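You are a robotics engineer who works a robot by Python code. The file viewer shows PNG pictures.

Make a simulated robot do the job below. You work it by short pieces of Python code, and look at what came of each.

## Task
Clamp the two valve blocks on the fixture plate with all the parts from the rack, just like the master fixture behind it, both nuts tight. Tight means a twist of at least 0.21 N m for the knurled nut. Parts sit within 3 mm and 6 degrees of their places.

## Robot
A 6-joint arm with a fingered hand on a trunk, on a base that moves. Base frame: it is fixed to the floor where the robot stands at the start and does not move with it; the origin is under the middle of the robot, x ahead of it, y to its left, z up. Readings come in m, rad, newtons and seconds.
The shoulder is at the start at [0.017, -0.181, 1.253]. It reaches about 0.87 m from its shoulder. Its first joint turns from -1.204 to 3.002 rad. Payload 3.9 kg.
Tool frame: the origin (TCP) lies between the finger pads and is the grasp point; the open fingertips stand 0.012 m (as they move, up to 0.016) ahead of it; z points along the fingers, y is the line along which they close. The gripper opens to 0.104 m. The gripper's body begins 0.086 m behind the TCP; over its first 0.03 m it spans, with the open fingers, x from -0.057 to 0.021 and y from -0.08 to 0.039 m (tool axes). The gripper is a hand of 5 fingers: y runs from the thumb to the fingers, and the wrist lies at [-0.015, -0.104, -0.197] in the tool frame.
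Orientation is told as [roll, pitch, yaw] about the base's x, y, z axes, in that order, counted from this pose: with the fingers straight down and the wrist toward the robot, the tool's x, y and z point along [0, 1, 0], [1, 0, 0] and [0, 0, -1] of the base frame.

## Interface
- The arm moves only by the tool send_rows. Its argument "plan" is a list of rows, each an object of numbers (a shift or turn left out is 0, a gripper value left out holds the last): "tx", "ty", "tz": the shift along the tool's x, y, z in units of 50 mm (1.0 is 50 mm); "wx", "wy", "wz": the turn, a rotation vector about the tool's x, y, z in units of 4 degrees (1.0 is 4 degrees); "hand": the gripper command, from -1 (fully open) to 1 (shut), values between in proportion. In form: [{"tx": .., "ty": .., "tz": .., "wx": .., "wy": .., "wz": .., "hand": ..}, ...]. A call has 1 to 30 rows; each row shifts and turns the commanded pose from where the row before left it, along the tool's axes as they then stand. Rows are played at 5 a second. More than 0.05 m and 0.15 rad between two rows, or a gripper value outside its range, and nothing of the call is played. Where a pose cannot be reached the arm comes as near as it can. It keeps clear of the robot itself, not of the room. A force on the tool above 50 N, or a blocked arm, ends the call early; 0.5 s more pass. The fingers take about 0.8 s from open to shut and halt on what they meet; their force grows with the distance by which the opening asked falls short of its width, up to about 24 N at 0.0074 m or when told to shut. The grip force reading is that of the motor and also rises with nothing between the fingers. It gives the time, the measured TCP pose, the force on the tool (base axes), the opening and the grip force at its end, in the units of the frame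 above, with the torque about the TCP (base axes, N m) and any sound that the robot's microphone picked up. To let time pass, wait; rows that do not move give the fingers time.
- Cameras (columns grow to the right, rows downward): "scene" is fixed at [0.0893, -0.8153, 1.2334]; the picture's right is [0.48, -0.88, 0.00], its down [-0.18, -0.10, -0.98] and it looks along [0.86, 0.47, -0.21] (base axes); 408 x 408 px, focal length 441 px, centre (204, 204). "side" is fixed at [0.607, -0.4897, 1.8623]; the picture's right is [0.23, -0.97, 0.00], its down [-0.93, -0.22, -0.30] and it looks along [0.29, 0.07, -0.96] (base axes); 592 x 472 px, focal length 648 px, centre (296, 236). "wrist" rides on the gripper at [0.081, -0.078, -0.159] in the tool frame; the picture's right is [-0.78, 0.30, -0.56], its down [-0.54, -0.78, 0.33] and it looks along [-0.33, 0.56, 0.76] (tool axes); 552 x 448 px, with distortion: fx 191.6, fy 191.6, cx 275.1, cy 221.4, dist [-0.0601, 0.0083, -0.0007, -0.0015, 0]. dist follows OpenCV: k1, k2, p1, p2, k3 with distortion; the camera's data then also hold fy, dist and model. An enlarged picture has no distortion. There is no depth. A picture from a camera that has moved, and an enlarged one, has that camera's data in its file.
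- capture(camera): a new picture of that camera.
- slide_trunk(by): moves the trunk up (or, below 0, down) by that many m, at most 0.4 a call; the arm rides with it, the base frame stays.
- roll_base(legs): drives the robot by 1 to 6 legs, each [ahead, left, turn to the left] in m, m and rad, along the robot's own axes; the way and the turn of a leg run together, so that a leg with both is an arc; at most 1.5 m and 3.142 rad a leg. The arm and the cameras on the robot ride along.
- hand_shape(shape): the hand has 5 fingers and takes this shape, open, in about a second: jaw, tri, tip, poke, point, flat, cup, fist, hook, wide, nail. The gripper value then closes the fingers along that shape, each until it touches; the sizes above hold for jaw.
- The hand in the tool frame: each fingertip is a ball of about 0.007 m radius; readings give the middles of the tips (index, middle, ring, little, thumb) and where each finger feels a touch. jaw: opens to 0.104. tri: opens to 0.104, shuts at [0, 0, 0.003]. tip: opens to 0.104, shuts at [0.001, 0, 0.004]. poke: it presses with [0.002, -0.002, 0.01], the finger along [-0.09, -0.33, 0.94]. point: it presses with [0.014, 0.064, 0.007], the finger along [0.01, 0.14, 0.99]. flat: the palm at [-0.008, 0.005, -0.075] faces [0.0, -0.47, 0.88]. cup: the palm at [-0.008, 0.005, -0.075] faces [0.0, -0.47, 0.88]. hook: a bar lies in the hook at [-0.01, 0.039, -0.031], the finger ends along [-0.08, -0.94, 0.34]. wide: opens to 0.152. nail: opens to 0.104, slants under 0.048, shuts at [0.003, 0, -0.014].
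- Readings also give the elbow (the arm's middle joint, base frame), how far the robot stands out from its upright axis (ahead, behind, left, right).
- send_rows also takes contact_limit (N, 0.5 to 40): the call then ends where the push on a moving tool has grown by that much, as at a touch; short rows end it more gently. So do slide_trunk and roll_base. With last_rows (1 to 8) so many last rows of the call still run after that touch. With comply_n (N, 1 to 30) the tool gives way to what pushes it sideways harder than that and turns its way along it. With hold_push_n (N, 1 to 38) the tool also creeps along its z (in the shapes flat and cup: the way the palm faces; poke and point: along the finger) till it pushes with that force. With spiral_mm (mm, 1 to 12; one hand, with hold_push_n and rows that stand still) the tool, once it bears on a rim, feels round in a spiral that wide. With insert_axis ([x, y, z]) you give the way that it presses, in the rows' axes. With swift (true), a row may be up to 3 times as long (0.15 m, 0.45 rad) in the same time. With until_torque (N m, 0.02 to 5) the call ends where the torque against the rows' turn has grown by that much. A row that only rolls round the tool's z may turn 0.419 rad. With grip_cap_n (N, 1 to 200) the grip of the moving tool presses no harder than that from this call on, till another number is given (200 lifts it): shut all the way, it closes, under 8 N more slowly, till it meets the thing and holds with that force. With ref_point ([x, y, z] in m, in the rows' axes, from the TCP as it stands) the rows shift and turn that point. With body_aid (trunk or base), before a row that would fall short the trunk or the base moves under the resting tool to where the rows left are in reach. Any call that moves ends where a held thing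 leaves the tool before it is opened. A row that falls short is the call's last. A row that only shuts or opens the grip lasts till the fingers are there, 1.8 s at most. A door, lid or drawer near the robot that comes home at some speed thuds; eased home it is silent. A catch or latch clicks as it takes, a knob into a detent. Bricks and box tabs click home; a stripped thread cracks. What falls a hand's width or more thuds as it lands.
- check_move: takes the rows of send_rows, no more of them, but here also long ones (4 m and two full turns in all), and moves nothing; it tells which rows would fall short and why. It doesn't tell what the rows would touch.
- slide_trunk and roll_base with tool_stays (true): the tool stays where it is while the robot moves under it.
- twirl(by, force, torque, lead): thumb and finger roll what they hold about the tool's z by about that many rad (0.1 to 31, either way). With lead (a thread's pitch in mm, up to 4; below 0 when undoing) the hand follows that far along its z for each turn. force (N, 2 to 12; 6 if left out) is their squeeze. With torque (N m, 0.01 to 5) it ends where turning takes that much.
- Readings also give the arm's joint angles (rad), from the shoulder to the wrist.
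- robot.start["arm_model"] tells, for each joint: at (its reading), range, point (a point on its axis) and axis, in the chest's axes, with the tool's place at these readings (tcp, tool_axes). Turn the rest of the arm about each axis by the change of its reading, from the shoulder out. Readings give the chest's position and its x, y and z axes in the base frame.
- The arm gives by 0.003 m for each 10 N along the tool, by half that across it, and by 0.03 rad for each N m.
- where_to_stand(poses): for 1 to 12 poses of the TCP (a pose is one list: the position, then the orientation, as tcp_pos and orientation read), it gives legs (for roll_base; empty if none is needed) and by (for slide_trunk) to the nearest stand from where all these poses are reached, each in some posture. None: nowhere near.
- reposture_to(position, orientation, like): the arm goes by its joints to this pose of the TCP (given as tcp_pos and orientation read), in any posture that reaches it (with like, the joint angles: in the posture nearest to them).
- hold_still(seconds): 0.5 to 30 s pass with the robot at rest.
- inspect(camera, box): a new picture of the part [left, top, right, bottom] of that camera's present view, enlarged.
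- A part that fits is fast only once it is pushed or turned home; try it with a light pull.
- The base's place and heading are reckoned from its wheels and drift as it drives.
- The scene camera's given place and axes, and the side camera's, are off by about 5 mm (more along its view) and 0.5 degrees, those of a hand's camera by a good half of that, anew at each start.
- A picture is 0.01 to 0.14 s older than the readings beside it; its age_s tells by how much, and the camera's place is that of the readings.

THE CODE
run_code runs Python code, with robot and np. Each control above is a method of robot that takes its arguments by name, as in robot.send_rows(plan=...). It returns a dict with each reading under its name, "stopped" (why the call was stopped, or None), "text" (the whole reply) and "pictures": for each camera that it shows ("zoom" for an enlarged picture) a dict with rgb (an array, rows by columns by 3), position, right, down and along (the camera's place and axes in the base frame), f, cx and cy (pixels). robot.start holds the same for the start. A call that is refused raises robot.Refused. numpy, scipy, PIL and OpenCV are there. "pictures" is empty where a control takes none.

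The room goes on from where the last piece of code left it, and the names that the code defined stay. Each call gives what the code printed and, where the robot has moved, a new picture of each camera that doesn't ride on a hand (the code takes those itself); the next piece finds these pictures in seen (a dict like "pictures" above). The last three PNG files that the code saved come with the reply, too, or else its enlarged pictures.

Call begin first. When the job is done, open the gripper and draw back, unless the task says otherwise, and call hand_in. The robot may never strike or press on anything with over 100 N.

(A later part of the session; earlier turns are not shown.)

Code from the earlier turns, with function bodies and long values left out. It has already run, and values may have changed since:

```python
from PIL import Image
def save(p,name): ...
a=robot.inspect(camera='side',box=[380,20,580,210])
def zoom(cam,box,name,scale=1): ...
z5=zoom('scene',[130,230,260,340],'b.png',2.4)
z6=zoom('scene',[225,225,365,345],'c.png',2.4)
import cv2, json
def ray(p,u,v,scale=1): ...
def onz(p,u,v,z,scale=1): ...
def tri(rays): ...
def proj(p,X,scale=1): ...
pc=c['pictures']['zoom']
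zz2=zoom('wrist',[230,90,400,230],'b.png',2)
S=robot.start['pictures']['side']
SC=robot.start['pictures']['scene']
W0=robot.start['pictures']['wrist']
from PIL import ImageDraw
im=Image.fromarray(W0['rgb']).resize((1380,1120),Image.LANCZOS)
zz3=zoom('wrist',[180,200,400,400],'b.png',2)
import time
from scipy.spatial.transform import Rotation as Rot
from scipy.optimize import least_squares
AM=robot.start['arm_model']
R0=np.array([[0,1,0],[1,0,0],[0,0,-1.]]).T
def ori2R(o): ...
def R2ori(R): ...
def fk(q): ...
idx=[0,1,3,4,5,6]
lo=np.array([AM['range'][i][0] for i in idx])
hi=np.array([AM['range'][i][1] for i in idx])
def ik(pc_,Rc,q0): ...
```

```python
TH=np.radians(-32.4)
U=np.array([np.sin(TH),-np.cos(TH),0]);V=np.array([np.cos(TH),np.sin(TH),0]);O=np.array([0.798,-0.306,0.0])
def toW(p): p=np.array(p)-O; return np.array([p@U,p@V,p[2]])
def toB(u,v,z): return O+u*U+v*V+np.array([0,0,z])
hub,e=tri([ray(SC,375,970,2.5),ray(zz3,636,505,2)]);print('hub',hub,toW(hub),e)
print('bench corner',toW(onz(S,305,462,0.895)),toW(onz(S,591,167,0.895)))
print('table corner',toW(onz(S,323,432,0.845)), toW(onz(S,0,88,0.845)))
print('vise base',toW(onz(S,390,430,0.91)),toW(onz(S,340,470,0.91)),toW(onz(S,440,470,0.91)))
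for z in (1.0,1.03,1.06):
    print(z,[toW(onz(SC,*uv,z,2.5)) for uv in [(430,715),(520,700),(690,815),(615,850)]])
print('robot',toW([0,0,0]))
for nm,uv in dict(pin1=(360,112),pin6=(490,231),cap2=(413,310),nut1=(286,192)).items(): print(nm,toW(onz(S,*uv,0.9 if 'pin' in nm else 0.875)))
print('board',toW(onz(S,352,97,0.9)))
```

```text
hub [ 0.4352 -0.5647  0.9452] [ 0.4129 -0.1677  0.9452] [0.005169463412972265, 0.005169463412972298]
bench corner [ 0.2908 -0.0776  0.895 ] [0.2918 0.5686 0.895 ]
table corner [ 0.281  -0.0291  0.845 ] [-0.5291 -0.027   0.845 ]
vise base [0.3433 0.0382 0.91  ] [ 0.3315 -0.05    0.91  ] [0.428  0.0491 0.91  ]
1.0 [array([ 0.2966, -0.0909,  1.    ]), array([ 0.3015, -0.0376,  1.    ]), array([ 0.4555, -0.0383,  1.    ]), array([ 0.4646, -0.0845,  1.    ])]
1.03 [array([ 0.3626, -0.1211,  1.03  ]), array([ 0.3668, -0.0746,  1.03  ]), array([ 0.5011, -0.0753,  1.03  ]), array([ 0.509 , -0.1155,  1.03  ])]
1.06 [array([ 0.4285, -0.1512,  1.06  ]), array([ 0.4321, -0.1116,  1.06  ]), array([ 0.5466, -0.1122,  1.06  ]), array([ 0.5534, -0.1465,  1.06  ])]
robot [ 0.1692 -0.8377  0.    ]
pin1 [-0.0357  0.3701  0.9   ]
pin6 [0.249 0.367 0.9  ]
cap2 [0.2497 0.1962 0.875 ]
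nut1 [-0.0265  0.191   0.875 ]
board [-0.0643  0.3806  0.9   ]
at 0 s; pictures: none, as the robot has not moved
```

```python
def seg_box(a,b,lo_,hi_):
    t=np.linspace(0,1,15)[:,None];P=a+(b-a)*t
    return np.min(np.linalg.norm(np.maximum(0,np.maximum(lo_-P,P-hi_)),axis=1))
def scan(su,sv,hd,cz,targets):
    base=toB(su,sv,0);h=TH+np.radians(hd)
    Rb=Rot.from_euler('z',h).as_matrix();ch=base+Rb@np.array([-0.0226,-0.0036,cz])
    out=[]
    for (u,v,z) in targets:
        pc_=Rb.T@(toB(u,v,z)-ch)
        def Rc(y): return Rb.T@ori2R([0,0,TH+np.radians(y)])
        q0,e=ik(pc_,Rc(15),[0.4,0.3,0,1.6,0.4,-1.4,-0.2]);res={}
        for sgn in (1,-1):
            q=q0
            for yaw in range(15,sgn*200,sgn*15):
                q,e=ik(pc_,Rc(yaw),q)
                if e>2e-3: break
                pts=fk(q)[2];el=toW(Rb@pts[3]+ch);wr=toW(Rb@pts[5]+ch)
                res[yaw]=seg_box(el,wr,np.array([0.32,-0.19,0.8]),np.array([0.55,0.04,1.03]))
        out.append((min(res),max(res),round(min(res.values()),2)) if res else None)
    return out
T=[(0.0,0.03,0.9),(0.2,0.03,0.9),(0.0,0.12,0.9),(0.2,0.12,0.9),(0.0,0.37,0.9),(0.25,0.37,0.9),(0.22,0.3,0.88),(0.03,0.03,1.02)]
for su,sv,hd,cz in [(0.0,-0.38,32,1.253),(0.0,-0.38,32,1.32),(0.05,-0.38,32,1.253),(0.05,-0.38,50,1.253),(-0.05,-0.38,15,1.253),(0.0,-0.38,50,1.28)]:
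    print(su,sv,hd,cz,scan(su,sv,hd,cz,T))
```

```text
0.0 -0.38 32 1.253 [(15, 135, np.float64(0.0)), None, (-60, 120, np.float64(0.04)), None, (-60, 60, np.float64(0.2)), (-75, 45, np.float64(0.04)), (-120, 90, np.float64(0.01)), None]
0.0 -0.38 32 1.32 [(0, 135, np.float64(0.04)), None, (-75, 135, np.float64(0.06)), None, (-45, 60, np.float64(0.22)), (-60, 30, np.float64(0.09)), (-105, 75, np.float64(0.05)), None]
0.05 -0.38 32 1.253 [None, None, (-60, 120, np.float64(0.08)), None, (-45, 60, np.float64(0.19)), (-75, 60, np.float64(0.02)), (-120, 90, np.float64(0.0)), None]
0.05 -0.38 50 1.253 [(-45, 15, np.float64(0.16)), None, (-30, 30, np.float64(0.0)), None, (-75, 90, np.float64(0.1)), None, None, None]
-0.05 -0.38 15 1.253 [None, None, (-15, 90, np.float64(0.18)), (-75, 105, np.float64(0.01)), (-30, 30, np.float64(0.26)), (-45, 15, np.float64(0.13)), (-90, 60, np.float64(0.07)), None]
0.0 -0.38 50 1.28 [(-45, 15, np.float64(0.08)), None, (-30, 15, np.float64(0.05)), None, (-75, 90, np.float64(0.12)), None, None, None]
at 0 s; pictures: none, as the robot has not moved
```

```python
AX=[np.array(a,float)/max(np.linalg.norm(a),1e-9) for a in AM['axis']];PT=[np.array(a,float) for a in AM['point']]
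def rodr(k,t):
    K=np.array([[0,-k[2],k[1]],[k[2],0,-k[0]],[-k[1],k[0],0]]);return np.eye(3)+np.sin(t)*K+(1-np.cos(t))*K@K
TCP0=np.array(AM['tcp']);RT0=np.array(AM['tool_axes']).T
def fkj(q):
    R=np.eye(3);t=np.zeros(3);pts=[];axs=[]
    for i in range(7):
        pts.append(R@PT[i]+t);axs.append(R@AX[i])
        if i==2: continue
        Ri=rodr(AX[i],q[i]-AM['at'][i]);t=R@(PT[i]-Ri@PT[i])+t;R=R@Ri
    p=R@TCP0+t
    J=np.array([np.r_[np.cross(axs[i],p-pts[i]),axs[i]] for i in idx]).T
    return p,R@RT0,pts,J
def ik2(p_,R_,q0,n=40):
    q=np.array(q0,float)
    for it in range(n):
        p,R,pts,J=fkj(q)
        e=np.r_[p_-p,cv2.Rodrigues(R_@R.T)[0].ravel()]
        Wt=np.array([3,3,3,1,1,1.]);err=np.linalg.norm(e*Wt)
        if err<5e-4: break
        Jw=J*Wt[:,None];dq=np.linalg.solve(Jw.T@Jw+1e-3*np.eye(6),Jw.T@(e*Wt))
        dq*=min(1,0.5/np.abs(dq).max());q[idx]=np.clip(q[idx]+dq,lo,hi)
    return q,err
G=[[0.4,0.3,0,1.6,0.4,-1.4,-0.2],[0.1,1.2,0,2.0,1.0,-1.1,0.7],[0.5,-0.1,0,1.6,-0.5,-1.2,1.0],[0.5,0.8,0,1.3,1.0,-0.8,-1.5]]
def ikm(p_,R_):
    for g in G:
        q,e=ik2(p_,R_,g,25)
        if e<1e-3: return q
    return None
t0=time.time()
yaws=[-135,-120,-90,-60,-30,0,30,60,90,120]
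for dz in (-0.37,-0.44):
  print('dz',dz,yaws)
  for x in (0.3,0.4,0.5,0.6,0.7):
    print(x,' '.join('%5.2f:'%y+''.join('#' if ikm(np.array([x+0.0226,y,dz]),ori2R([0,0,np.radians(a)])) is not None else '.' for a in yaws) for y in (0.0,-0.1,-0.2,-0.3,-0.4,-0.5)))
print(time.time()-t0)
```

```text
dz -0.37 [-135, -120, -90, -60, -30, 0, 30, 60, 90, 120]
0.3  0.00:.......... -0.10:.......#.. -0.20:......###. -0.30:..###...## -0.40:...#....## -0.50:..#.....#.
0.4  0.00:.......... -0.10:......##.. -0.20:....#####. -0.30:..#######. -0.40:..#######. -0.50:..###.###.
0.5  0.00:........#. -0.10:......###. -0.20:..#######. -0.30:..#######. -0.40:.########. -0.50:########..
0.6  0.00:......###. -0.10:..#.#####. -0.20:..#######. -0.30:..######.. -0.40:..#####... -0.50:..####....
0.7  0.00:.....##... -0.10:....###... -0.20:....###... -0.30:....##.... -0.40:....#..... -0.50:..........
dz -0.44 [-135, -120, -90, -60, -30, 0, 30, 60, 90, 120]
0.3  0.00:.......... -0.10:.......#.. -0.20:.....####. -0.30:..######## -0.40:..###..### -0.50:.###...##.
0.4  0.00:........#. -0.10:......###. -0.20:..#######. -0.30:..#######. -0.40:.########. -0.50:#########.
0.5  0.00:.......### -0.10:#....##### -0.20:.########. -0.30:########## -0.40:#########. -0.50:.######...
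0.6  0.00:......##.. -0.10:...#####.. -0.20:..######.. -0.30:..######.. -0.40:..#####... -0.50:...###....
0.7  0.00:.......... -0.10:.....#.... -0.20:....##.... -0.30:.......... -0.40:.......... -0.50:..........
19.069209098815918
at 0 s; pictures: none, as the robot has not moved
```

```python
LAST={}
def upd(r):
    LAST.clear();LAST.update({k:v for k,v in r.items() if k!='pictures'});return r
def rows(plan,**k): return upd(robot.send_rows(plan=plan,**k))
def brief(r=None):
    r=r or LAST
    print({k:r.get(k) for k in ('stopped','clock','tcp_pos','orientation','wrist_force','moment','opening','grasp_force')})
for sh in ('tri','tip','nail'):
    r=upd(robot.hand_shape(shape=sh));print(sh,r['opening'],r['fingertips'])
    for h in (0,0.4,0.7,1):
        r=rows([{'hand':h}]);print(' ',h,r['opening'],r['grasp_force'],r['fingertips'])
    rows([{'hand':0.6}])
    zoom('scene',[0,150,110,260],sh+'.png',2)
print(r['text'])
```

```text
tri 0.1021 [[0.0072, 0.0579, 0.0027], [-0.0089, 0.0582, 0.0039], [-0.0247, -0.008, -0.0502], [-0.0358, -0.0093, -0.0555], [-0.0002, -0.0589, 0.0024]]
  0 0.0512 0.0 [[0.0091, 0.0332, 0.0032], [-0.0093, 0.0335, 0.004], [-0.0248, -0.0069, -0.0558], [-0.0373, -0.0081, -0.0604], [0.0001, -0.0335, 0.003]]
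  0.4 0.0333 0.1 [[0.0083, 0.0223, 0.0038], [-0.0087, 0.0215, 0.0035], [-0.0248, -0.0069, -0.0558], [-0.0361, -0.0079, -0.0614], [0.0001, -0.024, 0.0029]]
  0.7 0.0136 0.1 [[0.0085, 0.0138, 0.0043], [-0.0082, 0.014, 0.0036], [-0.0246, -0.0067, -0.0563], [-0.0361, -0.0079, -0.0614], [0.0, -0.0162, 0.0032]]
  1 0.0001 23.9 [[0.0085, -0.0015, 0.0017], [-0.0103, -0.0054, -0.0016], [-0.0238, -0.0072, -0.06], [-0.0359, -0.0082, -0.0645], [-0.0002, 0.0091, -0.0026]]
tip 0.0987 [[0.0008, 0.0585, 0.003], [-0.0094, -0.0041, -0.0463], [-0.0248, -0.0068, -0.0552], [-0.0373, -0.008, -0.0626], [0.0003, -0.0582, 0.0015]]
  0 0.0515 0.1 [[0.0001, 0.0327, 0.0037], [-0.0091, -0.0042, -0.0469], [-0.0248, -0.0068, -0.0552], [-0.0362, -0.0083, -0.0618], [0.0, -0.0339, 0.0027]]
  0.4 0.0291 0.1 [[0.0013, 0.0228, 0.0036], [-0.0091, -0.0042, -0.0469], [-0.0251, -0.0068, -0.0563], [-0.0362, -0.0083, -0.0618], [-0.0006, -0.0234, 0.0024]]
  0.7 0.0132 0.0 [[0.0001, 0.0156, 0.0044], [-0.0091, -0.0042, -0.0469], [-0.0246, -0.0069, -0.0551], [-0.0354, -0.0081, -0.0605], [-0.0003, -0.0158, 0.0026]]
  1 0.0 24.3 [[0.0019, 0.0016, 0.0028], [-0.0089, -0.0042, -0.0505], [-0.0252, -0.0067, -0.0598], [-0.0357, -0.0078, -0.0648], [-0.0036, -0.0063, 0.003]]
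nail 0.0926 [[-0.0003, 0.0574, 0.0022], [-0.0085, -0.0024, -0.0465], [-0.0259, -0.0069, -0.0549], [-0.0374, -0.0091, -0.0613], [0.0003, -0.0587, 0.0019]]
  0 0.0514 0.0 [[-0.0007, 0.0328, -0.0111], [-0.0095, -0.0048, -0.0469], [-0.0259, -0.0069, -0.0549], [-0.0374, -0.0091, -0.0613], [0.0003, -0.0346, -0.0121]]
  0.4 0.0315 0.0 [[0.0022, 0.0227, -0.0137], [-0.0088, -0.0029, -0.047], [-0.0252, -0.0069, -0.0547], [-0.0357, -0.008, -0.0616], [0.0023, -0.0247, -0.0148]]
  0.7 0.015 0.1 [[0.0034, 0.0142, -0.0135], [-0.0084, -0.0038, -0.0466], [-0.0252, -0.0069, -0.0547], [-0.0368, -0.008, -0.0619], [0.0025, -0.0149, -0.0144]]
  1 0.0 23.7 [[0.005, 0.0023, -0.0136], [-0.0085, -0.0038, -0.0504], [-0.0251, -0.0074, -0.0577], [-0.0354, -0.0085, -0.0632], [0.0021, -0.0056, -0.0149]]
clock: 28.6
tcp_pos: [0.447, -0.3944, 1.066]
orientation: [0.004, 0.0, 0.002]
wrist_force: [-0.3, 0.2, 0.4]
mean force: [-0.18, -0.14, -0.05]
moment: [-0.02, 0.03, -0.04]
opening: 0.0
grasp_force: 23.7
shape: nail
fingertips: [[0.005, 0.0023, -0.0136], [-0.0085, -0.0038, -0.0504], [-0.0251, -0.0074, -0.0577], [-0.0354, -0.0085, -0.0632], [0.0021, -0.0056, -0.0149]]
joint angles: [0.058, 1.459, 0.0, 2.199, 1.098, -1.143, 0.696]
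elbow: [0.0492, -0.5079, 1.2174]
joints allow a turn about the tool's z of: [1.222, 0.0]
trunk travel left (down, up): [-0.357, 0.1]
robot x, y, heading: [-0.0008, 0.0014, 0.001]
stands out: [0.496, 0.314, 0.291, 0.586]
chest position: [-0.0226, -0.0036, 1.253]
chest axes: [[0.9996, 0.0001, -0.0283], [0.0, 1.0, 0.0039], [0.0283, -0.0039, 0.9996]]
at 30 s; pictures: scene, side, tri.png, tip.png, nail.png
```

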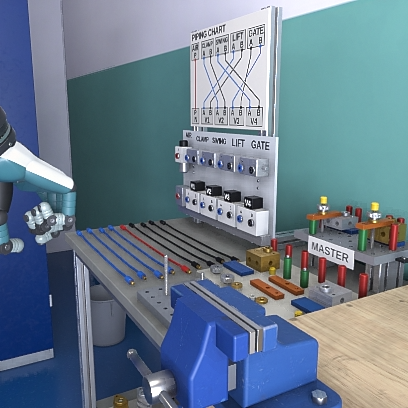

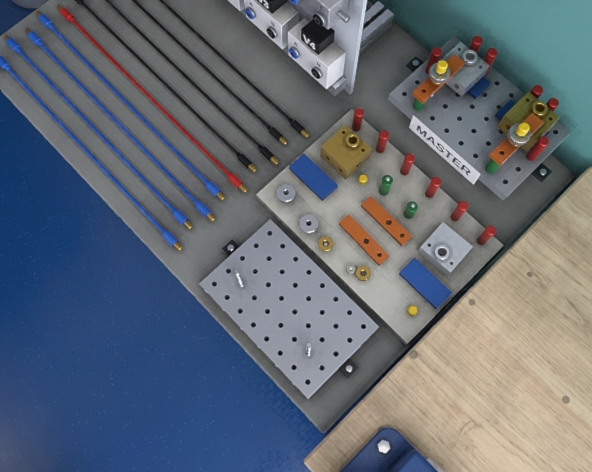

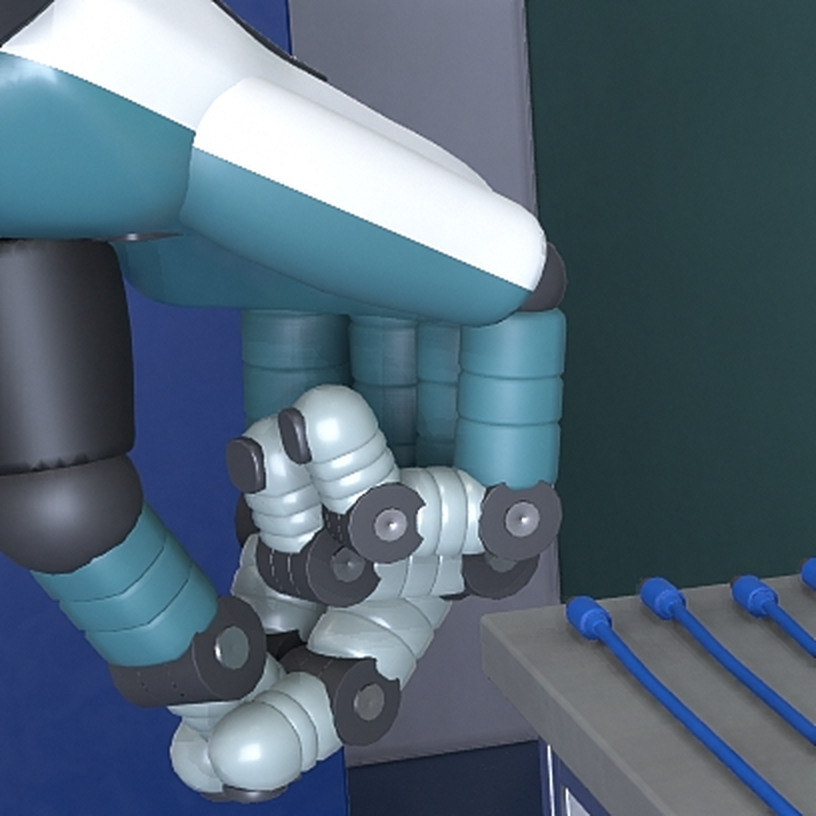

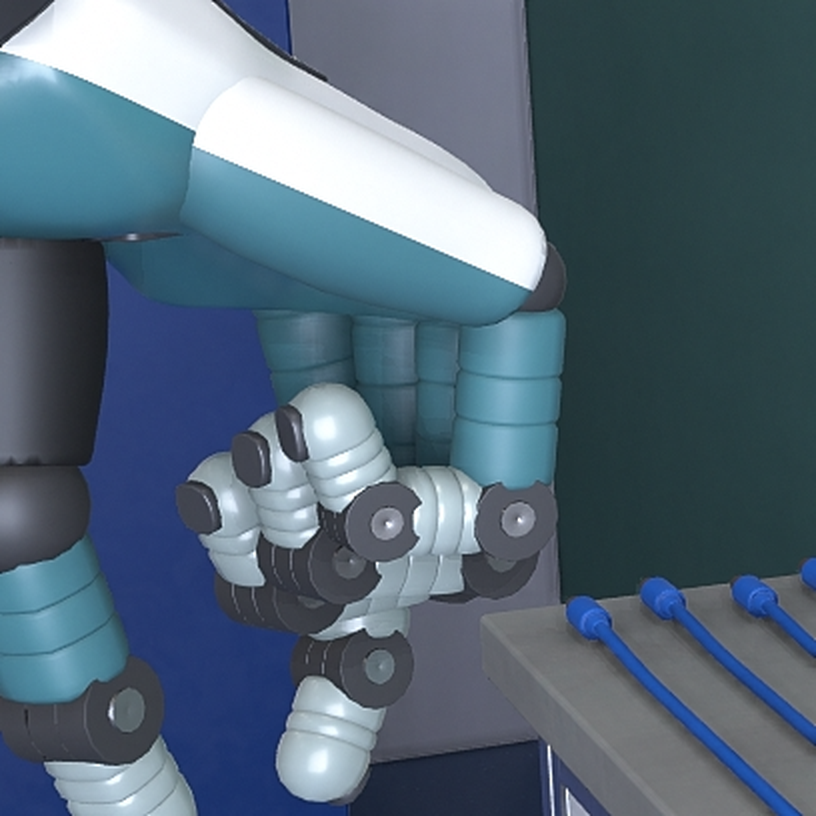

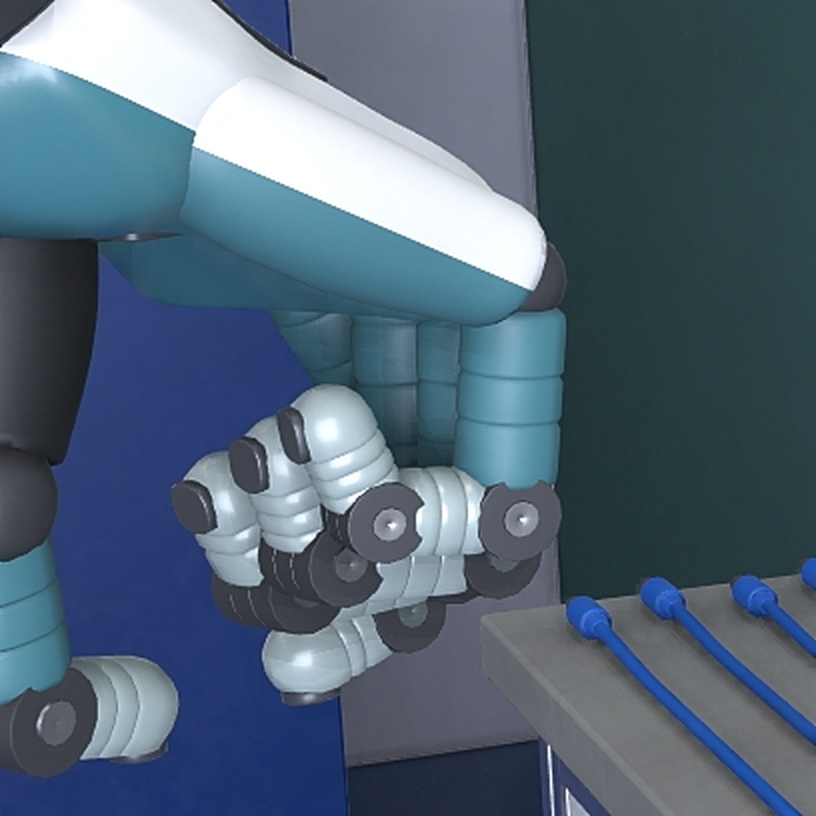

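```python
upd(robot.hand_shape(shape='tip'))
rows([{'hand':0.2}])
r=upd(robot.slide_trunk(by=0.06));brief()
r=upd(robot.roll_base(legs=[[0.43,-0.07,0],[0,0,-0.17]]));print(r['text'])
w=robot.capture(camera='wrist')['pictures']['wrist'];Image.fromarray(w['rgb']).resize((1104,896),Image.LANCZOS).save('a.png')
```

```text
{'stopped': None, 'clock': 34.0, 'tcp_pos': [0.4476, -0.394, 1.1254], 'orientation': [0.004, 0.002, 0.0], 'wrist_force': [0.5, 0.3, 0.3], 'moment': [0.01, 0.0, -0.01], 'opening': 0.0423, 'grasp_force': 0.1}
clock: 38.2
tcp_pos: [0.7987, -0.532, 1.1252]
orientation: [0.003, 0.002, -0.171]
wrist_force: [0.8, -0.2, -0.9]
moment: [0.03, 0.0, 0.0]
opening: 0.0423
grasp_force: 0.0
shape: tip
fingertips: [[-0.0001, 0.0276, 0.0034], [-0.0089, -0.0039, -0.0469], [-0.0253, -0.0057, -0.055], [-0.0357, -0.0071, -0.0619], [0.0004, -0.0291, 0.0021]]
joint angles: [-0.129, 1.684, 0.0, 2.183, 1.126, -0.901, 0.815]
elbow: [0.3803, -0.5761, 1.3509]
trunk travel left (down, up): [-0.419, 0.038]
robot x, y, heading: [0.422, -0.0665, -0.17]
stands out: [0.499, 0.32, 0.284, 0.586]
chest position: [0.396, -0.0668, 1.3167]
chest axes: [[0.9852, -0.1716, -0.0053], [0.1716, 0.9852, 0.0038], [0.0046, -0.0046, 1.0]]
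at 38 s; pictures: scene, side, a.png
```

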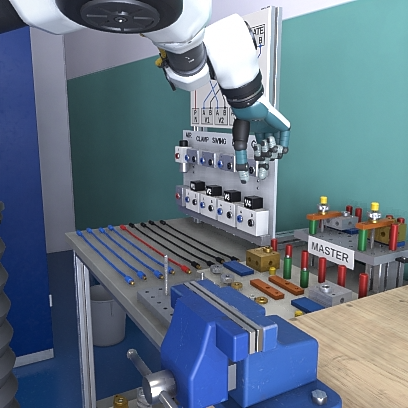

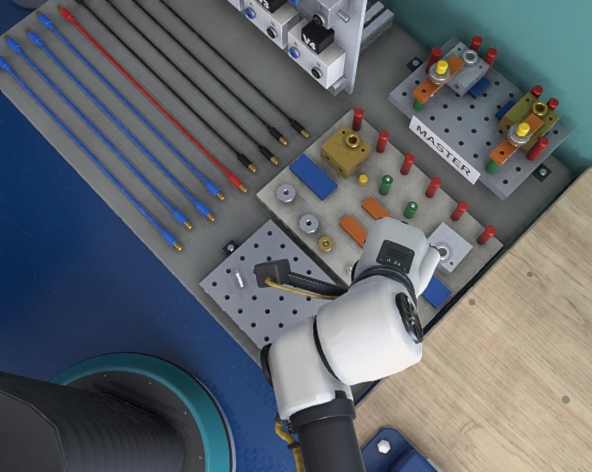

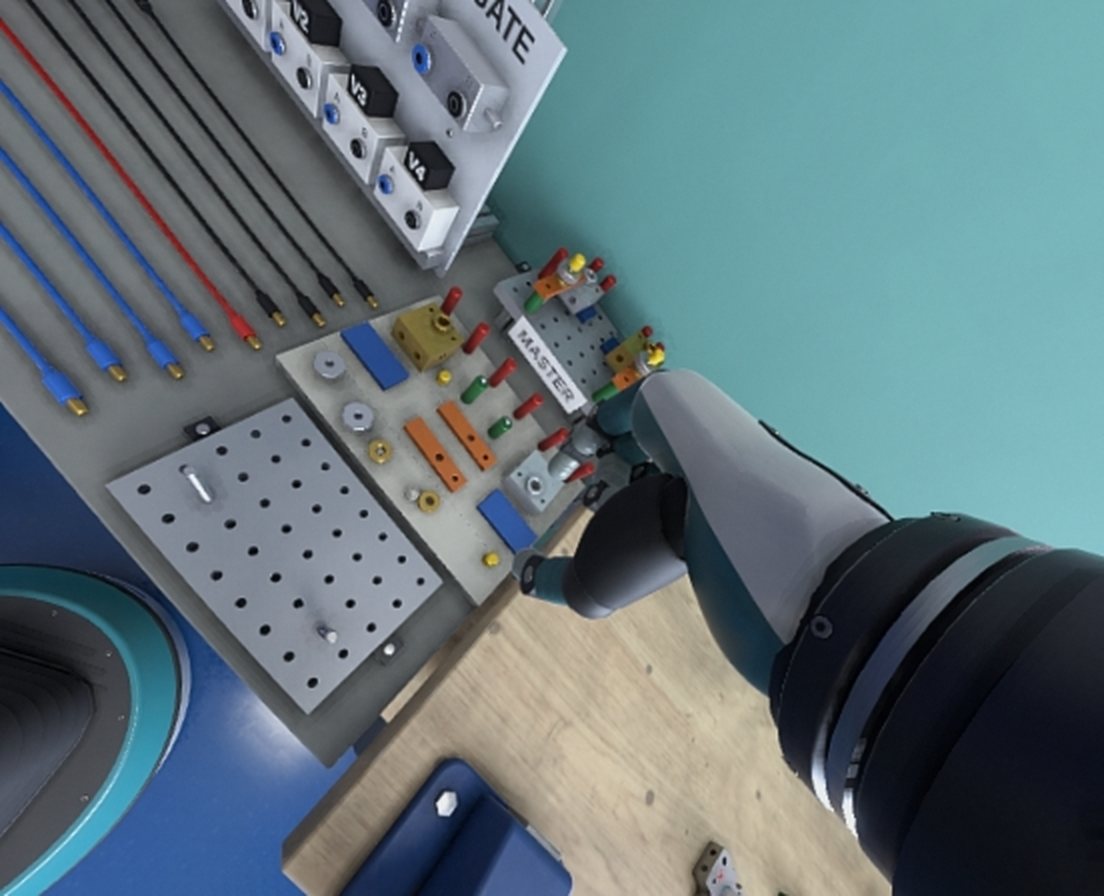

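```python
def cur(): return np.array(LAST['tcp_pos'],float),ori2R(LAST['orientation'])
def RW(yaw,tx=0,ty=0):
    "tool rotation in base: yaw (deg) relative to table, then tilts (deg) about tool x,y"
    return ori2R([0,0,TH+np.radians(yaw)])@Rot.from_rotvec(np.radians([tx,ty,0])).as_matrix()
def mkrows(p0,Ra,p1,Rb,step=0.03,astep=0.1,n=None):
    rv=Rot.from_matrix(Ra.T@Rb).as_rotvec()
    n=n or max(1,int(np.ceil(np.linalg.norm(p1-p0)/step)),int(np.ceil(np.linalg.norm(rv)/astep)))
    out=[];R=Ra.copy();dR=Rot.from_rotvec(rv/n).as_matrix()
    for i in range(n):
        d=R.T@(p1-p0)/n/0.05;w=np.degrees(rv/n)/4
        out.append(dict(tx=float(d[0]),ty=float(d[1]),tz=float(d[2]),wx=float(w[0]),wy=float(w[1]),wz=float(w[2])));R=R@dR
    return out
def goto(p1,Rb=None,step=0.03,astep=0.1,fix=1,check=True,tol=0.0006,**k):
    p0,Ra=cur();Rb=Ra if Rb is None else Rb;p1=np.array(p1,float)
    pl=mkrows(p0,Ra,p1,Rb,step,astep)
    if check and (len(pl)>2):
        c=robot.check_move(plan=mkrows(p0,Ra,p1,Rb,n=min(len(pl),30)))
        if not chk_ok(c): raise RuntimeError('check: '+c['text'])
    for i in range(0,len(pl),30):
        r=rows(pl[i:i+30],**k)
        if r['stopped']: print('STOPPED',r['stopped']);return r
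    for j in range(fix):
        p0,Ra=cur();e=np.linalg.norm(p1-p0);ea=np.linalg.norm(Rot.from_matrix(Ra.T@Rb).as_rotvec())
        if e>0.01 or ea>0.05: raise RuntimeError('fell short %.4f %.3f %s'%(e,ea,r['text']))
        if e<tol and ea<0.006: break
        r=rows(mkrows(p0,Ra,p1,Rb))
    return r
def nowW():
    p,R=cur();o=R2ori(R);return np.r_[toW(p),np.degrees(o[2]-TH)].round(4)
p0,Ra=cur()
c1=robot.check_move(plan=mkrows(p0,Ra,toB(0.1,0.1,1.03),RW(20)));print(c1)
c2=robot.check_move(plan=mkrows(p0,Ra,toB(0.1,0.6,1.03),RW(20)));print(c2)
def view(cam,pts,margin=6,minsz=None):
    "zoom on base-frame points"
    p=robot.capture(camera=cam)['pictures'][cam]
    uv=proj(p,np.array(pts));H,Wd=p['rgb'].shape[:2]
    l,t=uv.min(0)-margin;r_,b=uv.max(0)+margin
    if minsz:
        cx,cy=(l+r_)/2,(t+b)/2;hw=max(r_-l,minsz)/2;hh=max(b-t,minsz*H/Wd)/2;l,r_,t,b=cx-hw,cx+hw,cy-hh,cy+hh
    box=[int(max(0,l)),int(max(0,t)),int(min(Wd,r_+1)),int(min(H,b+1))]
    return robot.inspect(camera=cam,box=box)['pictures']['zoom']
PZ=0.866
def hole(i,j,z=None): return toB(0.03*i,0.03*j,PZ if z is None else z)
pz=view('wrist',[hole(i,j) for i in (0,7) for j in (0,4)],12)
print({k:v for k,v in pz.items() if k!='rgb'})
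def draw(p,pts,name,scale=2,col=(255,0,255),r=3,labels=None,lines=None):
    im=Image.fromarray(p['rgb']).resize((int(p['rgb'].shape[1]*scale),int(p['rgb'].shape[0]*scale)),Image.LANCZOS);d=ImageDraw.Draw(im)
    if len(pts):
      for n,(x,y) in enumerate(proj(p,np.array(pts),scale)):
        d.line([x-r,y,x+r,y],fill=col);d.line([x,y-r,x,y+r],fill=col)
        if labels: d.text((x+4,y+2),str(labels[n]),fill=col)
    for L in (lines or []):
        d.line([tuple(a) for a in proj(p,np.array(L),scale)],fill=col)
    im.save(name)
draw(pz,[hole(i,j) for i in range(8) for j in range(5)],'a.png')
```

```text
{'stopped': None, 'text': 'every row is in reach\nfingertips at the last pose, as now bent (base frame): [[0.856, -0.448, 1.028], [0.823, -0.449, 1.078], [0.816, -0.464, 1.086], [0.813, -0.475, 1.094], [0.8, -0.435, 1.029]]', 'every row is in reach': '', 'fingertips at the last pose, as now bent (base frame)': [[0.856, -0.448, 1.028], [0.823, -0.449, 1.078], [0.816, -0.464, 1.086], [0.813, -0.475, 1.094], [0.8, -0.435, 1.029]], 'pictures': {}}
{'stopped': None, 'text': 'would fall short: row 5, 6, 7, 8, 9, 10, 11, 12, 13, 14, 15, 16, 17 (row 5: joint 2 at its end (1 is at the shoulder); short by 0.014 m and 0.0 rad; no clear posture reaches the last pose from here; it does with the base 0.3 m ahead and 0.0 to the left and the trunk moved by -0.15; with body_aid the robot looks for a place from which the rows are in reach)\nfingertips at the last pose, as now bent (base frame): [[1.278, -0.715, 1.029], [1.245, -0.717, 1.08], [1.238, -0.732, 1.088], [1.235, -0.743, 1.095], [1.222, -0.703, 1.03]]', 'would fall short': 'row 5, 6, 7, 8, 9, 10, 11, 12, 13, 14, 15, 16, 17 (row 5: joint 2 at its end (1 is at the shoulder); short by 0.014 m and 0.0 rad; no clear posture reaches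 the last pose from here; it does with the base 0.3 m ahead and 0.0 to the left and the trunk moved by -0.15; with body_aid the robot looks for a place from which the rows are in reach)', 'fingertips at the last pose, as now bent (base frame)': [[1.278, -0.715, 1.029], [1.245, -0.717, 1.08], [1.238, -0.732, 1.088], [1.235, -0.743, 1.095], [1.222, -0.703, 1.03]], 'pictures': {}}
{'position': array([ 0.7344, -0.4384,  1.2849]), 'right': array([ 0.1591, -0.8171,  0.5541]), 'down': array([-0.8579, -0.3922, -0.332 ]), 'along': array([ 0.4886, -0.4225, -0.7633]), 'f': 506.4, 'cx': 655.0, 'cy': 76.8, 'age_s': 0.041}
at 38 s; pictures: scene, side, a.png
```

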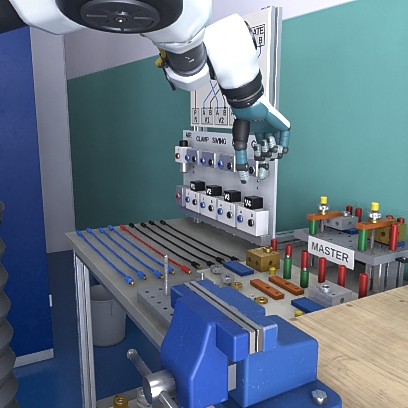

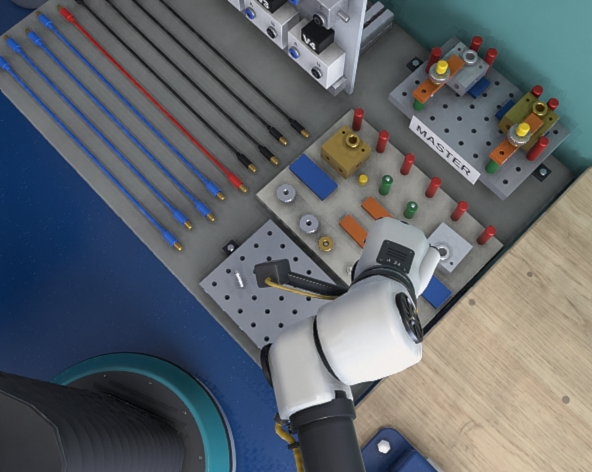

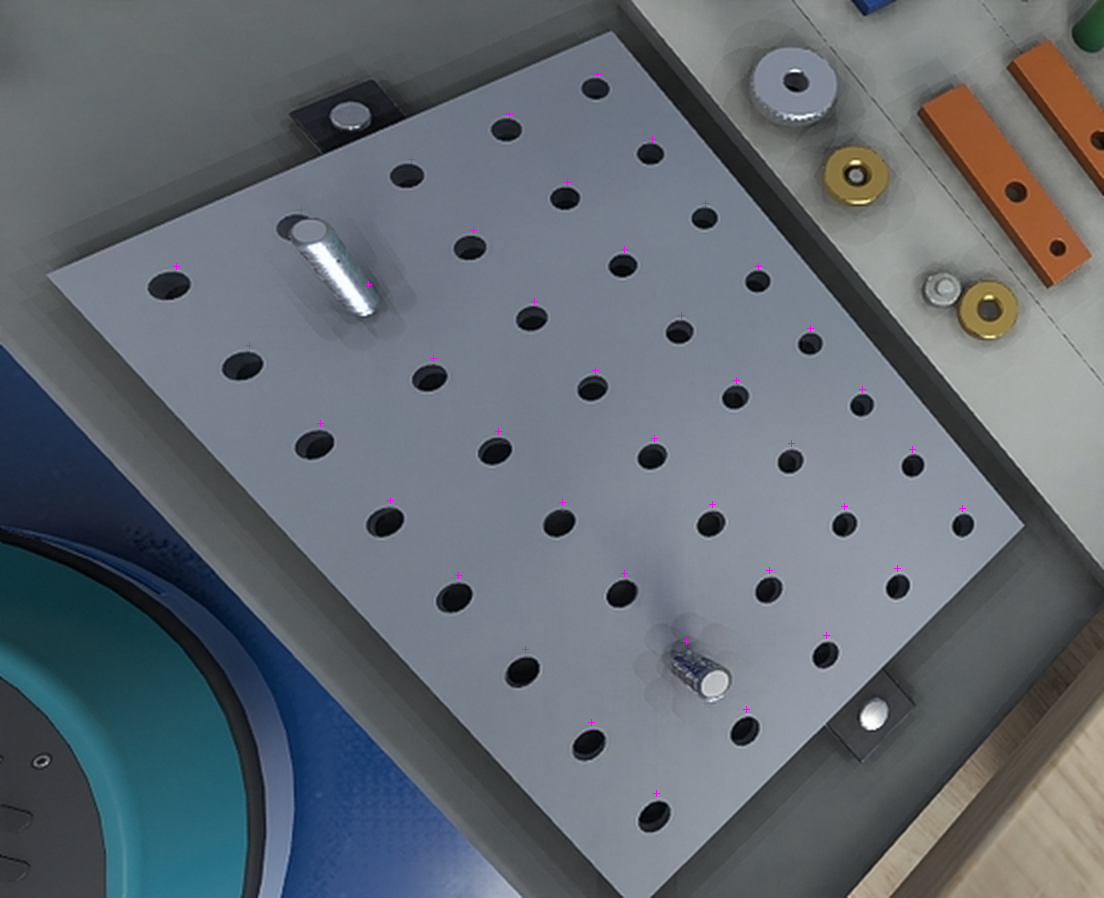

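```python
def chk_ok(c): return 'every row is in reach' in c['text']
def find_holes(p,cands,zf=None,rad=0.004,search=0.012,thr=0.68):
    "cands: dict key->3D pt. returns key->(u,v)"
    g=cv2.cvtColor(p['rgb'],cv2.COLOR_RGB2GRAY).astype(np.float32);H,Wd=g.shape;out={}
    for key,X in cands.items():
        c=proj(p,X)[0]
        ring=proj(p,X+rad*np.array([[np.cos(a),np.sin(a),0] for a in np.linspace(0,2*np.pi,24,endpoint=False)]))
        area=cv2.contourArea(ring.astype(np.float32));rp=np.max(np.linalg.norm(ring-c,axis=1))
        hw=int(rp*(1.6+search/rad))+2;x0,y0=int(c[0])-hw,int(c[1])-hw
        xa,ya,xb,yb=max(x0,0),max(y0,0),min(x0+2*hw+1,Wd),min(y0+2*hw+1,H)
        if xb-xa<2*rp+4 or yb-ya<2*rp+4: continue
        s=4;sub=cv2.resize(g[ya:yb,xa:xb],None,fx=s,fy=s,interpolation=cv2.INTER_CUBIC)
        bg=np.median(sub);m=(sub<thr*bg).astype(np.uint8)
        cs,_=cv2.findContours(m,cv2.RETR_EXTERNAL,cv2.CHAIN_APPROX_NONE);best=None
        for k in cs:
            if len(k)<20: continue
            k2=k[:,0,:]
            if k2.min()==0 or k2[:,0].max()==m.shape[1]-1 or k2[:,1].max()==m.shape[0]-1: continue
            a=cv2.contourArea(k)/s/s
            if not 0.65<a/area<1.4: continue
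            (ex,ey),(A,B),an=cv2.fitEllipse(k)
            t=np.radians(an);d=k2-[ex,ey];xx=d@[np.cos(t),np.sin(t)]/(A/2);yy=d@[-np.sin(t),np.cos(t)]/(B/2)
            dev=np.std(np.hypot(xx,yy))
            if dev>0.045: continue
            uv=np.array([(ex+0.5)/s-0.5+xa,(ey+0.5)/s-0.5+ya]);dist=np.linalg.norm(uv-c)
            if dist<rp*search/rad and (best is None or dist<best[0]): best=(dist,uv,a/area)
        if best: out[key]=best[1]
    return out
FREE={(i,j) for i in range(8) for j in range(5)}-{(1,1),(6,1)}
def pnp(p,det,obj):
    K=np.array([[p['f'],0,p['cx']],[0,p['f'],p['cy']],[0,0,1.]]);ks=list(det)
    X=np.array([obj(k) for k in ks]);x=np.array([det[k] for k in ks])
    Rc=np.array([p['right'],p['down'],p['along']]);rv=cv2.Rodrigues(Rc)[0];tv=(-Rc@p['position']).reshape(3,1)
    ok,rv,tv=cv2.solvePnP(X,x,K,None,rv,tv,True)
    R=cv2.Rodrigues(rv)[0];q=dict(p);q.update(position=(-R.T@tv).ravel(),right=R[0],down=R[1],along=R[2])
    return q,np.linalg.norm(proj(q,X)-x,axis=1)
det=find_holes(pz,{k:hole(*k) for k in FREE});q,e=pnp(pz,det,lambda k:hole(*k));print(len(det),e.mean(),e.max(),q['position']-pz['position'])
CAL=[]
def calview():
    upd(robot.hold_still(seconds=0.5))
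    p=view('wrist',[hole(i,j) for i in (0,7) for j in (0,4)],12)
    det=find_holes(p,{k:hole(*k) for k in FREE})
    q,e=pnp(p,det,lambda k:hole(*k));print(nowW(),len(det),e.mean().round(2),e.max().round(2),q['position']-p['position'],LAST['chest position'])
    CAL.append((p,det,cur()));return p
calview()
for (u,v,z,yaw,tx,ty) in [(0.15,0.1,1.03,20,0,0),(0.12,0.08,1.02,60,0,0),(0.15,0.1,1.02,90,0,0),(0.12,0.12,1.03,0,0,0),(0.17,0.09,1.03,-30,0,0)]:
    try: goto(toB(u,v,z),RW(yaw,tx,ty))
    except RuntimeError as ex: print(ex);continue
    p=calview()
save(p,'a.png')
```

```text
37 0.028621872585365814 0.07134953128785493 [ 0.0071  0.0016 -0.001 ]
[ 0.1908  0.1213  1.1254 22.6024] 37 0.03 0.07 [ 0.0071  0.0015 -0.0011] [0.396, -0.068, 1.3163]
[ 0.1502  0.1003  1.0288 19.6803] 38 0.04 0.12 [ 0.0064  0.0005 -0.0015] [0.3964, -0.0678, 1.3163]
[ 0.1194  0.0782  1.0196 60.2457] 38 0.04 0.08 [ 0.0054 -0.0015 -0.0005] [0.3965, -0.0678, 1.3165]
check: would fall short: row 2, 3, 4, 5, 6 (row 2: the arm can't take that pose from this posture; short by 0.005 m and 0.105 rad; another posture of the arm reaches the last pose; with body_aid the robot looks for a place from which the rows are in reach)
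fingertips at the last pose, as now bent (base frame): [[0.818, -0.463, 1.015], [0.808, -0.495, 1.066], [0.82, -0.506, 1.074], [0.829, -0.513, 1.081], [0.787, -0.511, 1.017]]
[ 0.1207  0.1197  1.0294 -0.2586] 36 0.04 0.09 [ 0.0067  0.0017 -0.0007] [0.3968, -0.0675, 1.3165]
[  0.1704   0.0899   1.0305 -30.0524] 37 0.04 0.12 [ 0.0076  0.0024 -0.002 ] [0.396, -0.0666, 1.3165]
at 52 s; pictures: scene, side, a.png
```

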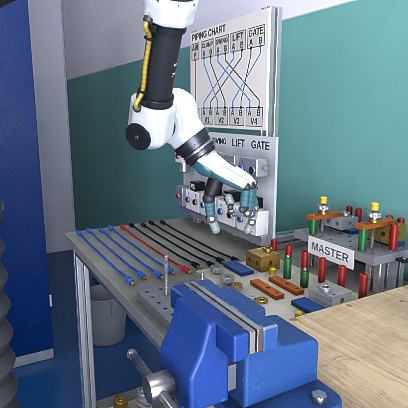

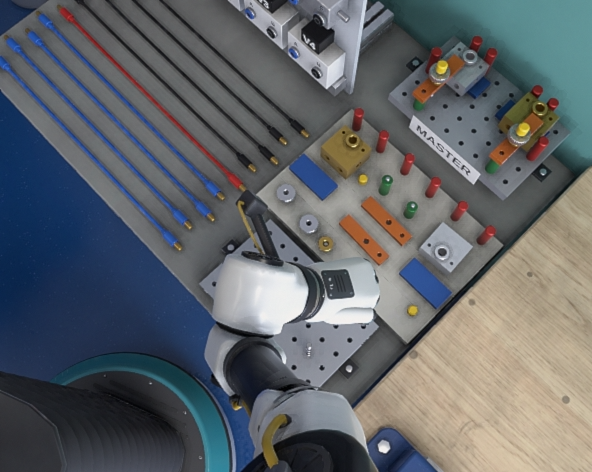

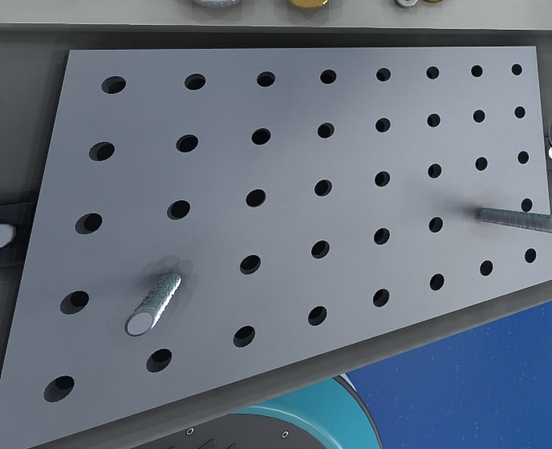

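```python
for (u,v,z,yaw,tx,ty) in [(0.15,0.12,1.02,-60,0,0),(0.15,0.12,1.02,-20,15,0),(0.14,0.14,1.02,0,-20,0),(0.14,0.12,1.02,10,0,20),(0.10,0.12,1.02,10,0,-20),(0.10,0.10,1.01,40,-20,15),(0.12,0.16,1.02,45,10,-10),(0.12,0.17,1.01,70,0,0),(0.1,0.12,1.05,30,-25,-15),(0.14,0.12,1.01,20,0,0)]:
    try: goto(toB(u,v,z),RW(yaw,tx,ty))
    except RuntimeError as ex: print(str(ex)[:200]);continue
    try: p=calview()
    except Exception as ex: print('fail',ex)
def camRT(p): return np.array([p['right'],p['down'],p['along']]).T,np.array(p['position'],float)
def ortho(R):
    u_,s_,vt=np.linalg.svd(R);return u_@vt
# camera poses in plate frame from PnP
def plate_pose(p,det):
    q,e=pnp(p,det,lambda k:hole(*k));R,t=camRT(q);B=np.array([U,V,[0,0,1]]);return B@R,B@(t-O)-np.array([0,0,PZ])
PP=[plate_pose(p,d) for p,d,_ in CAL]
for (p,d,(pt,Rt)) in CAL[:4]:
    R,t=camRT(p);print(Rt.T@(t-pt),(Rt.T@R).T.ravel())
Rn=ortho(np.mean([Rt.T@camRT(p)[0] for p,d,(pt,Rt) in CAL],0));tn=np.mean([Rt.T@(camRT(p)[1]-pt) for p,d,(pt,Rt) in CAL],0)
def resid(x,sc=False):
    Rtc=Rn@Rot.from_rotvec(x[:3]).as_matrix();ttc=tn+x[3:6]
    Bp=Rot.from_rotvec(x[6:9]).as_matrix()@np.array([U,V,[0,0,1]]).T;tp=O+np.array([0,0,PZ])+x[9:12]
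    out=[]
    for (p,d,(pt,Rt)),(Rpc,tpc) in zip(CAL,PP):
        Rc=Bp@Rpc;tc=Bp@tpc*(1+x[12]*sc)+tp
        Rt2=Rc@Rtc.T;pt2=tc-Rt2@ttc
        out.append(np.r_[(pt2-pt)*1000,Rot.from_matrix(Rt2@Rt.T).as_rotvec()*250])
    return np.array(out)
for sc in (True,False):
    s=least_squares(lambda x:resid(x,sc).ravel(),np.zeros(13));print(s.x*1000);print(resid(s.x,sc).std(0))
print(resid(s.x).round(2))
```

```text
check: would fall short: row 3, 4, 5, 6 (row 3: joint 2 at its end (1 is at the shoulder); short by 0.005 m and 0.052 rad; another posture of the arm reaches the last pose; with body_aid the robot loo
[  0.1508   0.1199   1.0213 -19.7392] 34 0.04 0.08 [ 0.0088  0.0025 -0.0019] [0.3967, -0.0667, 1.317]
[0.1402 0.1404 1.0189 0.1998] 30 0.07 0.15 [ 0.0064  0.0024 -0.0019] [0.3964, -0.0671, 1.3161]
[ 0.142   0.1204  1.0188 10.3411] 37 0.03 0.1 [ 0.0062  0.0014 -0.0016] [0.3959, -0.0676, 1.3161]
check: would fall short: row 7 (row 7: joint 2 at its end (1 is at the shoulder); short by 0.007 m and 0.105 rad; another posture of the arm reaches the last pose; with body_aid the robot looks for a 
check: would fall short: row 2, 3, 4, 5, 6 (row 2: the arm can't take that pose from this posture; short by 0.005 m and 0.052 rad; another posture of the arm reaches the last pose; with body_aid the r
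[ 0.1197  0.1602  1.0203 44.1456] 37 0.05 0.11 [ 0.0058  0.001  -0.0013] [0.3974, -0.0678, 1.3158]
check: would fall short: row 3, 4, 5 (row 3: the arm can't take that pose from this posture; short by 0.003 m and 0.087 rad; another posture of the arm reaches the last pose; with body_aid the robot l
[ 0.0997  0.1194  1.0496 33.374 ] 32 0.06 0.19 [ 0.005   0.0001 -0.0028] [0.3963, -0.0669, 1.3165]
[ 0.142   0.1202  1.0114 20.0241] 37 0.05 0.12 [ 0.0056  0.0021 -0.0001] [0.3964, -0.067, 1.3165]
[ 0.0819 -0.0796 -0.1593] [-0.7763  0.2947 -0.5571 -0.5335 -0.7779  0.332  -0.3356  0.555   0.7611]
[ 0.0815 -0.0782 -0.1601] [-0.776   0.2954 -0.5572 -0.5348 -0.7765  0.3333 -0.3341  0.5566  0.7606]
[ 0.0819 -0.0775 -0.1574] [-0.775   0.2962 -0.558  -0.5362 -0.7756  0.3331 -0.3342  0.5573  0.76  ]
[ 0.0819 -0.078  -0.1594] [-0.7758  0.2973 -0.5566 -0.5352 -0.7771  0.331  -0.3342  0.5548  0.7619]
[-7.6977 -0.5401  2.5563  1.397  -2.1277  0.0589  1.3735  1.3224 -4.4615 -7.7429  1.152  -0.1845  4.4237]
[0.3902 0.4227 0.5526 0.288  0.3526 0.2632]
[-7.6846 -0.5331  2.5353  1.0818 -1.9     0.7293  1.3564  1.3201 -4.4407 -7.6994  0.4208  0.5803  0.    ]
[0.4259 0.4656 0.5224 0.2882 0.3523 0.2633]
[[-0.27  0.68  0.16  0.12 -0.15 -0.1 ]
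 [ 0.11 -0.97  0.6  -0.    0.12 -0.1 ]
 [ 0.65 -0.43 -0.86  0.4  -0.53 -0.06]
 [ 0.15 -0.32  0.64 -0.04  0.45 -0.  ]
 [ 0.49 -0.09 -0.11 -0.4  -0.3   0.74]
 [-0.14  0.16 -0.76  0.05 -0.04 -0.21]
 [-0.99 -0.09  0.46  0.71  0.1  -0.02]
 [-0.16  0.25  0.66 -0.02  0.22 -0.19]
 [-0.25  0.26 -0.15 -0.15 -0.57 -0.21]
 [ 0.36 -0.14 -0.32 -0.11  0.56  0.06]
 [ 0.05  0.7  -0.32 -0.21  0.24  0.25]]
at 70 s; pictures: scene, side, 103_zoom.png, 110_zoom.png, 116_zoom.png
```

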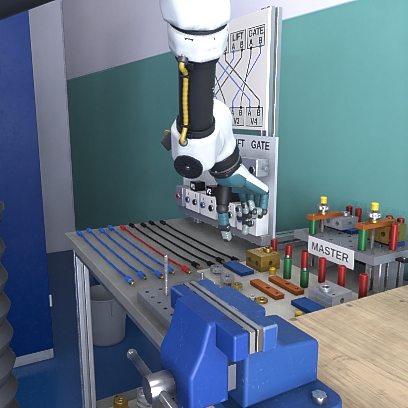

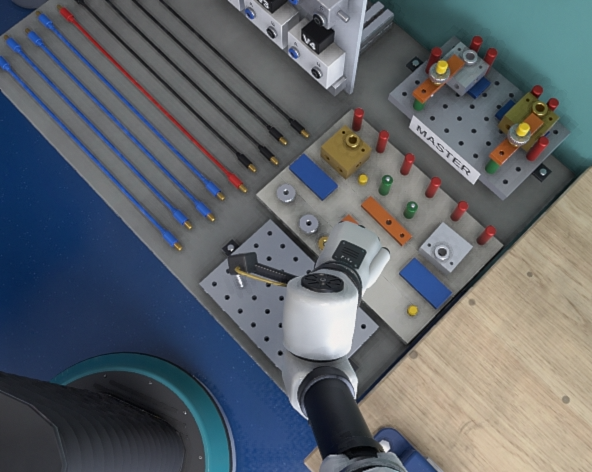

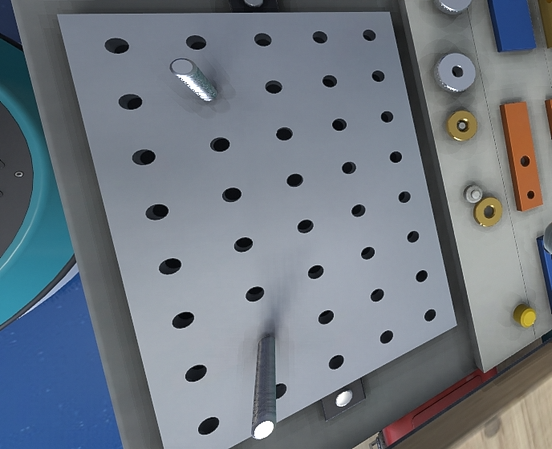

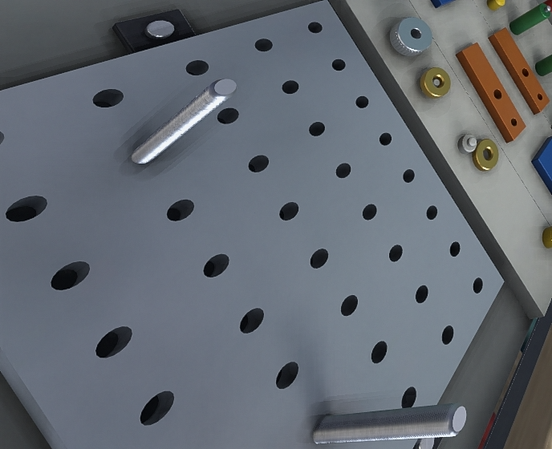

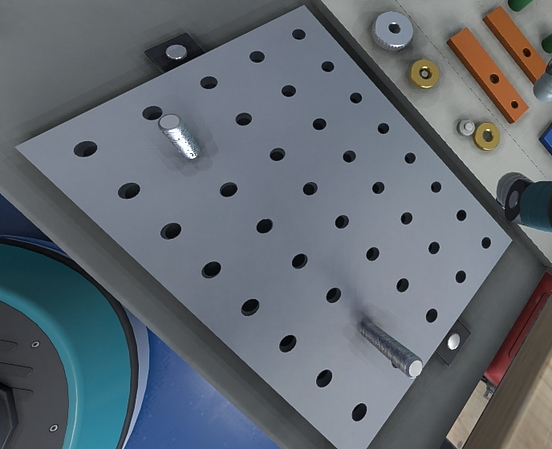

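```python
x=s.x
RTC=Rn@Rot.from_rotvec(x[:3]).as_matrix();TTC=tn+x[3:6]
FR={'R':Rot.from_rotvec([0,0,x[8]]).as_matrix()@np.array([U,V,[0,0,1]]).T,'t':O+np.array([0,0,PZ])+x[9:12]}
def P2B(p): return FR['R']@np.array(p,float)+FR['t']
def B2P(p): return FR['R'].T@(np.array(p,float)-FR['t'])
RP0=np.array([[-1,0,0],[0,1,0],[0,0,-1.]])  # tool axes in plate frame at yaw 0
def RP(yaw,tx=0,ty=0): return Rot.from_euler('z',yaw,degrees=True).as_matrix()@RP0@Rot.from_rotvec(np.radians([tx,ty,0])).as_matrix()
def curP():
    p,R=cur();return B2P(p),FR['R'].T@R
def descr(p,R):
    yaw=np.degrees(np.arctan2(-R[0,1],R[1,1]));t=np.degrees(Rot.from_matrix(RP(yaw).T@R).as_rotvec())
    return 'p=[%.1f %.1f %.1f] yaw=%.1f tilt=(%.1f,%.1f)'%(*(p*1000),yaw,t[0],t[1])
def setcam(p,R,t):
    q=dict(p);q.update(position=np.array(t),right=R[:,0],down=R[:,1],along=R[:,2]);return q
def H(i,j,z=0.0): return np.array([0.03*i,0.03*j,z])
def picP(p):  # nominal conversion
    R,t=camRT(p);return setcam(p,FR['R'].T@ortho(R),B2P(t))
pcP=picP(pc)
det=find_holes(pcP,{k:H(*k) for k in FREE});q,e=pnp(pcP,det,lambda k:H(*k));print(len(det),e.mean(),q['position']-pcP['position'],np.degrees(Rot.from_matrix(camRT(q)[0]@camRT(pcP)[0].T).as_rotvec()))
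SIDE=camRT(q)
pa=setcam(a['pictures']['zoom'],*SIDE)
for z in (0.06,0.07,0.08):
    print(z,[onz(pa,*uv,z)*1000 for uv in [(126,184),(377,402),(502,278)]])
print(descr(*curP()))
```

```text
23 0.02599318189259446 [ 0.0047 -0.0091 -0.0004] [-0.1806  0.2384 -0.1016]
0.06 [array([ -3.746 , 427.5645,  60.    ]), array([209.598, 427.914,  60.   ]), array([209.6828, 550.0434,  60.    ])]
0.07 [array([ -0.941 , 422.3073,  70.    ]), array([210.122 , 422.6531,  70.    ]), array([210.2058, 543.4767,  70.    ])]
0.08 [array([  1.864 , 417.0502,  80.    ]), array([210.6459, 417.3922,  80.    ]), array([210.7289, 536.91  ,  80.    ])]
p=[137.7 127.5 144.8] yaw=20.3 tilt=(0.1,-0.2)
at 70 s; pictures: none, as the robot has not moved
```

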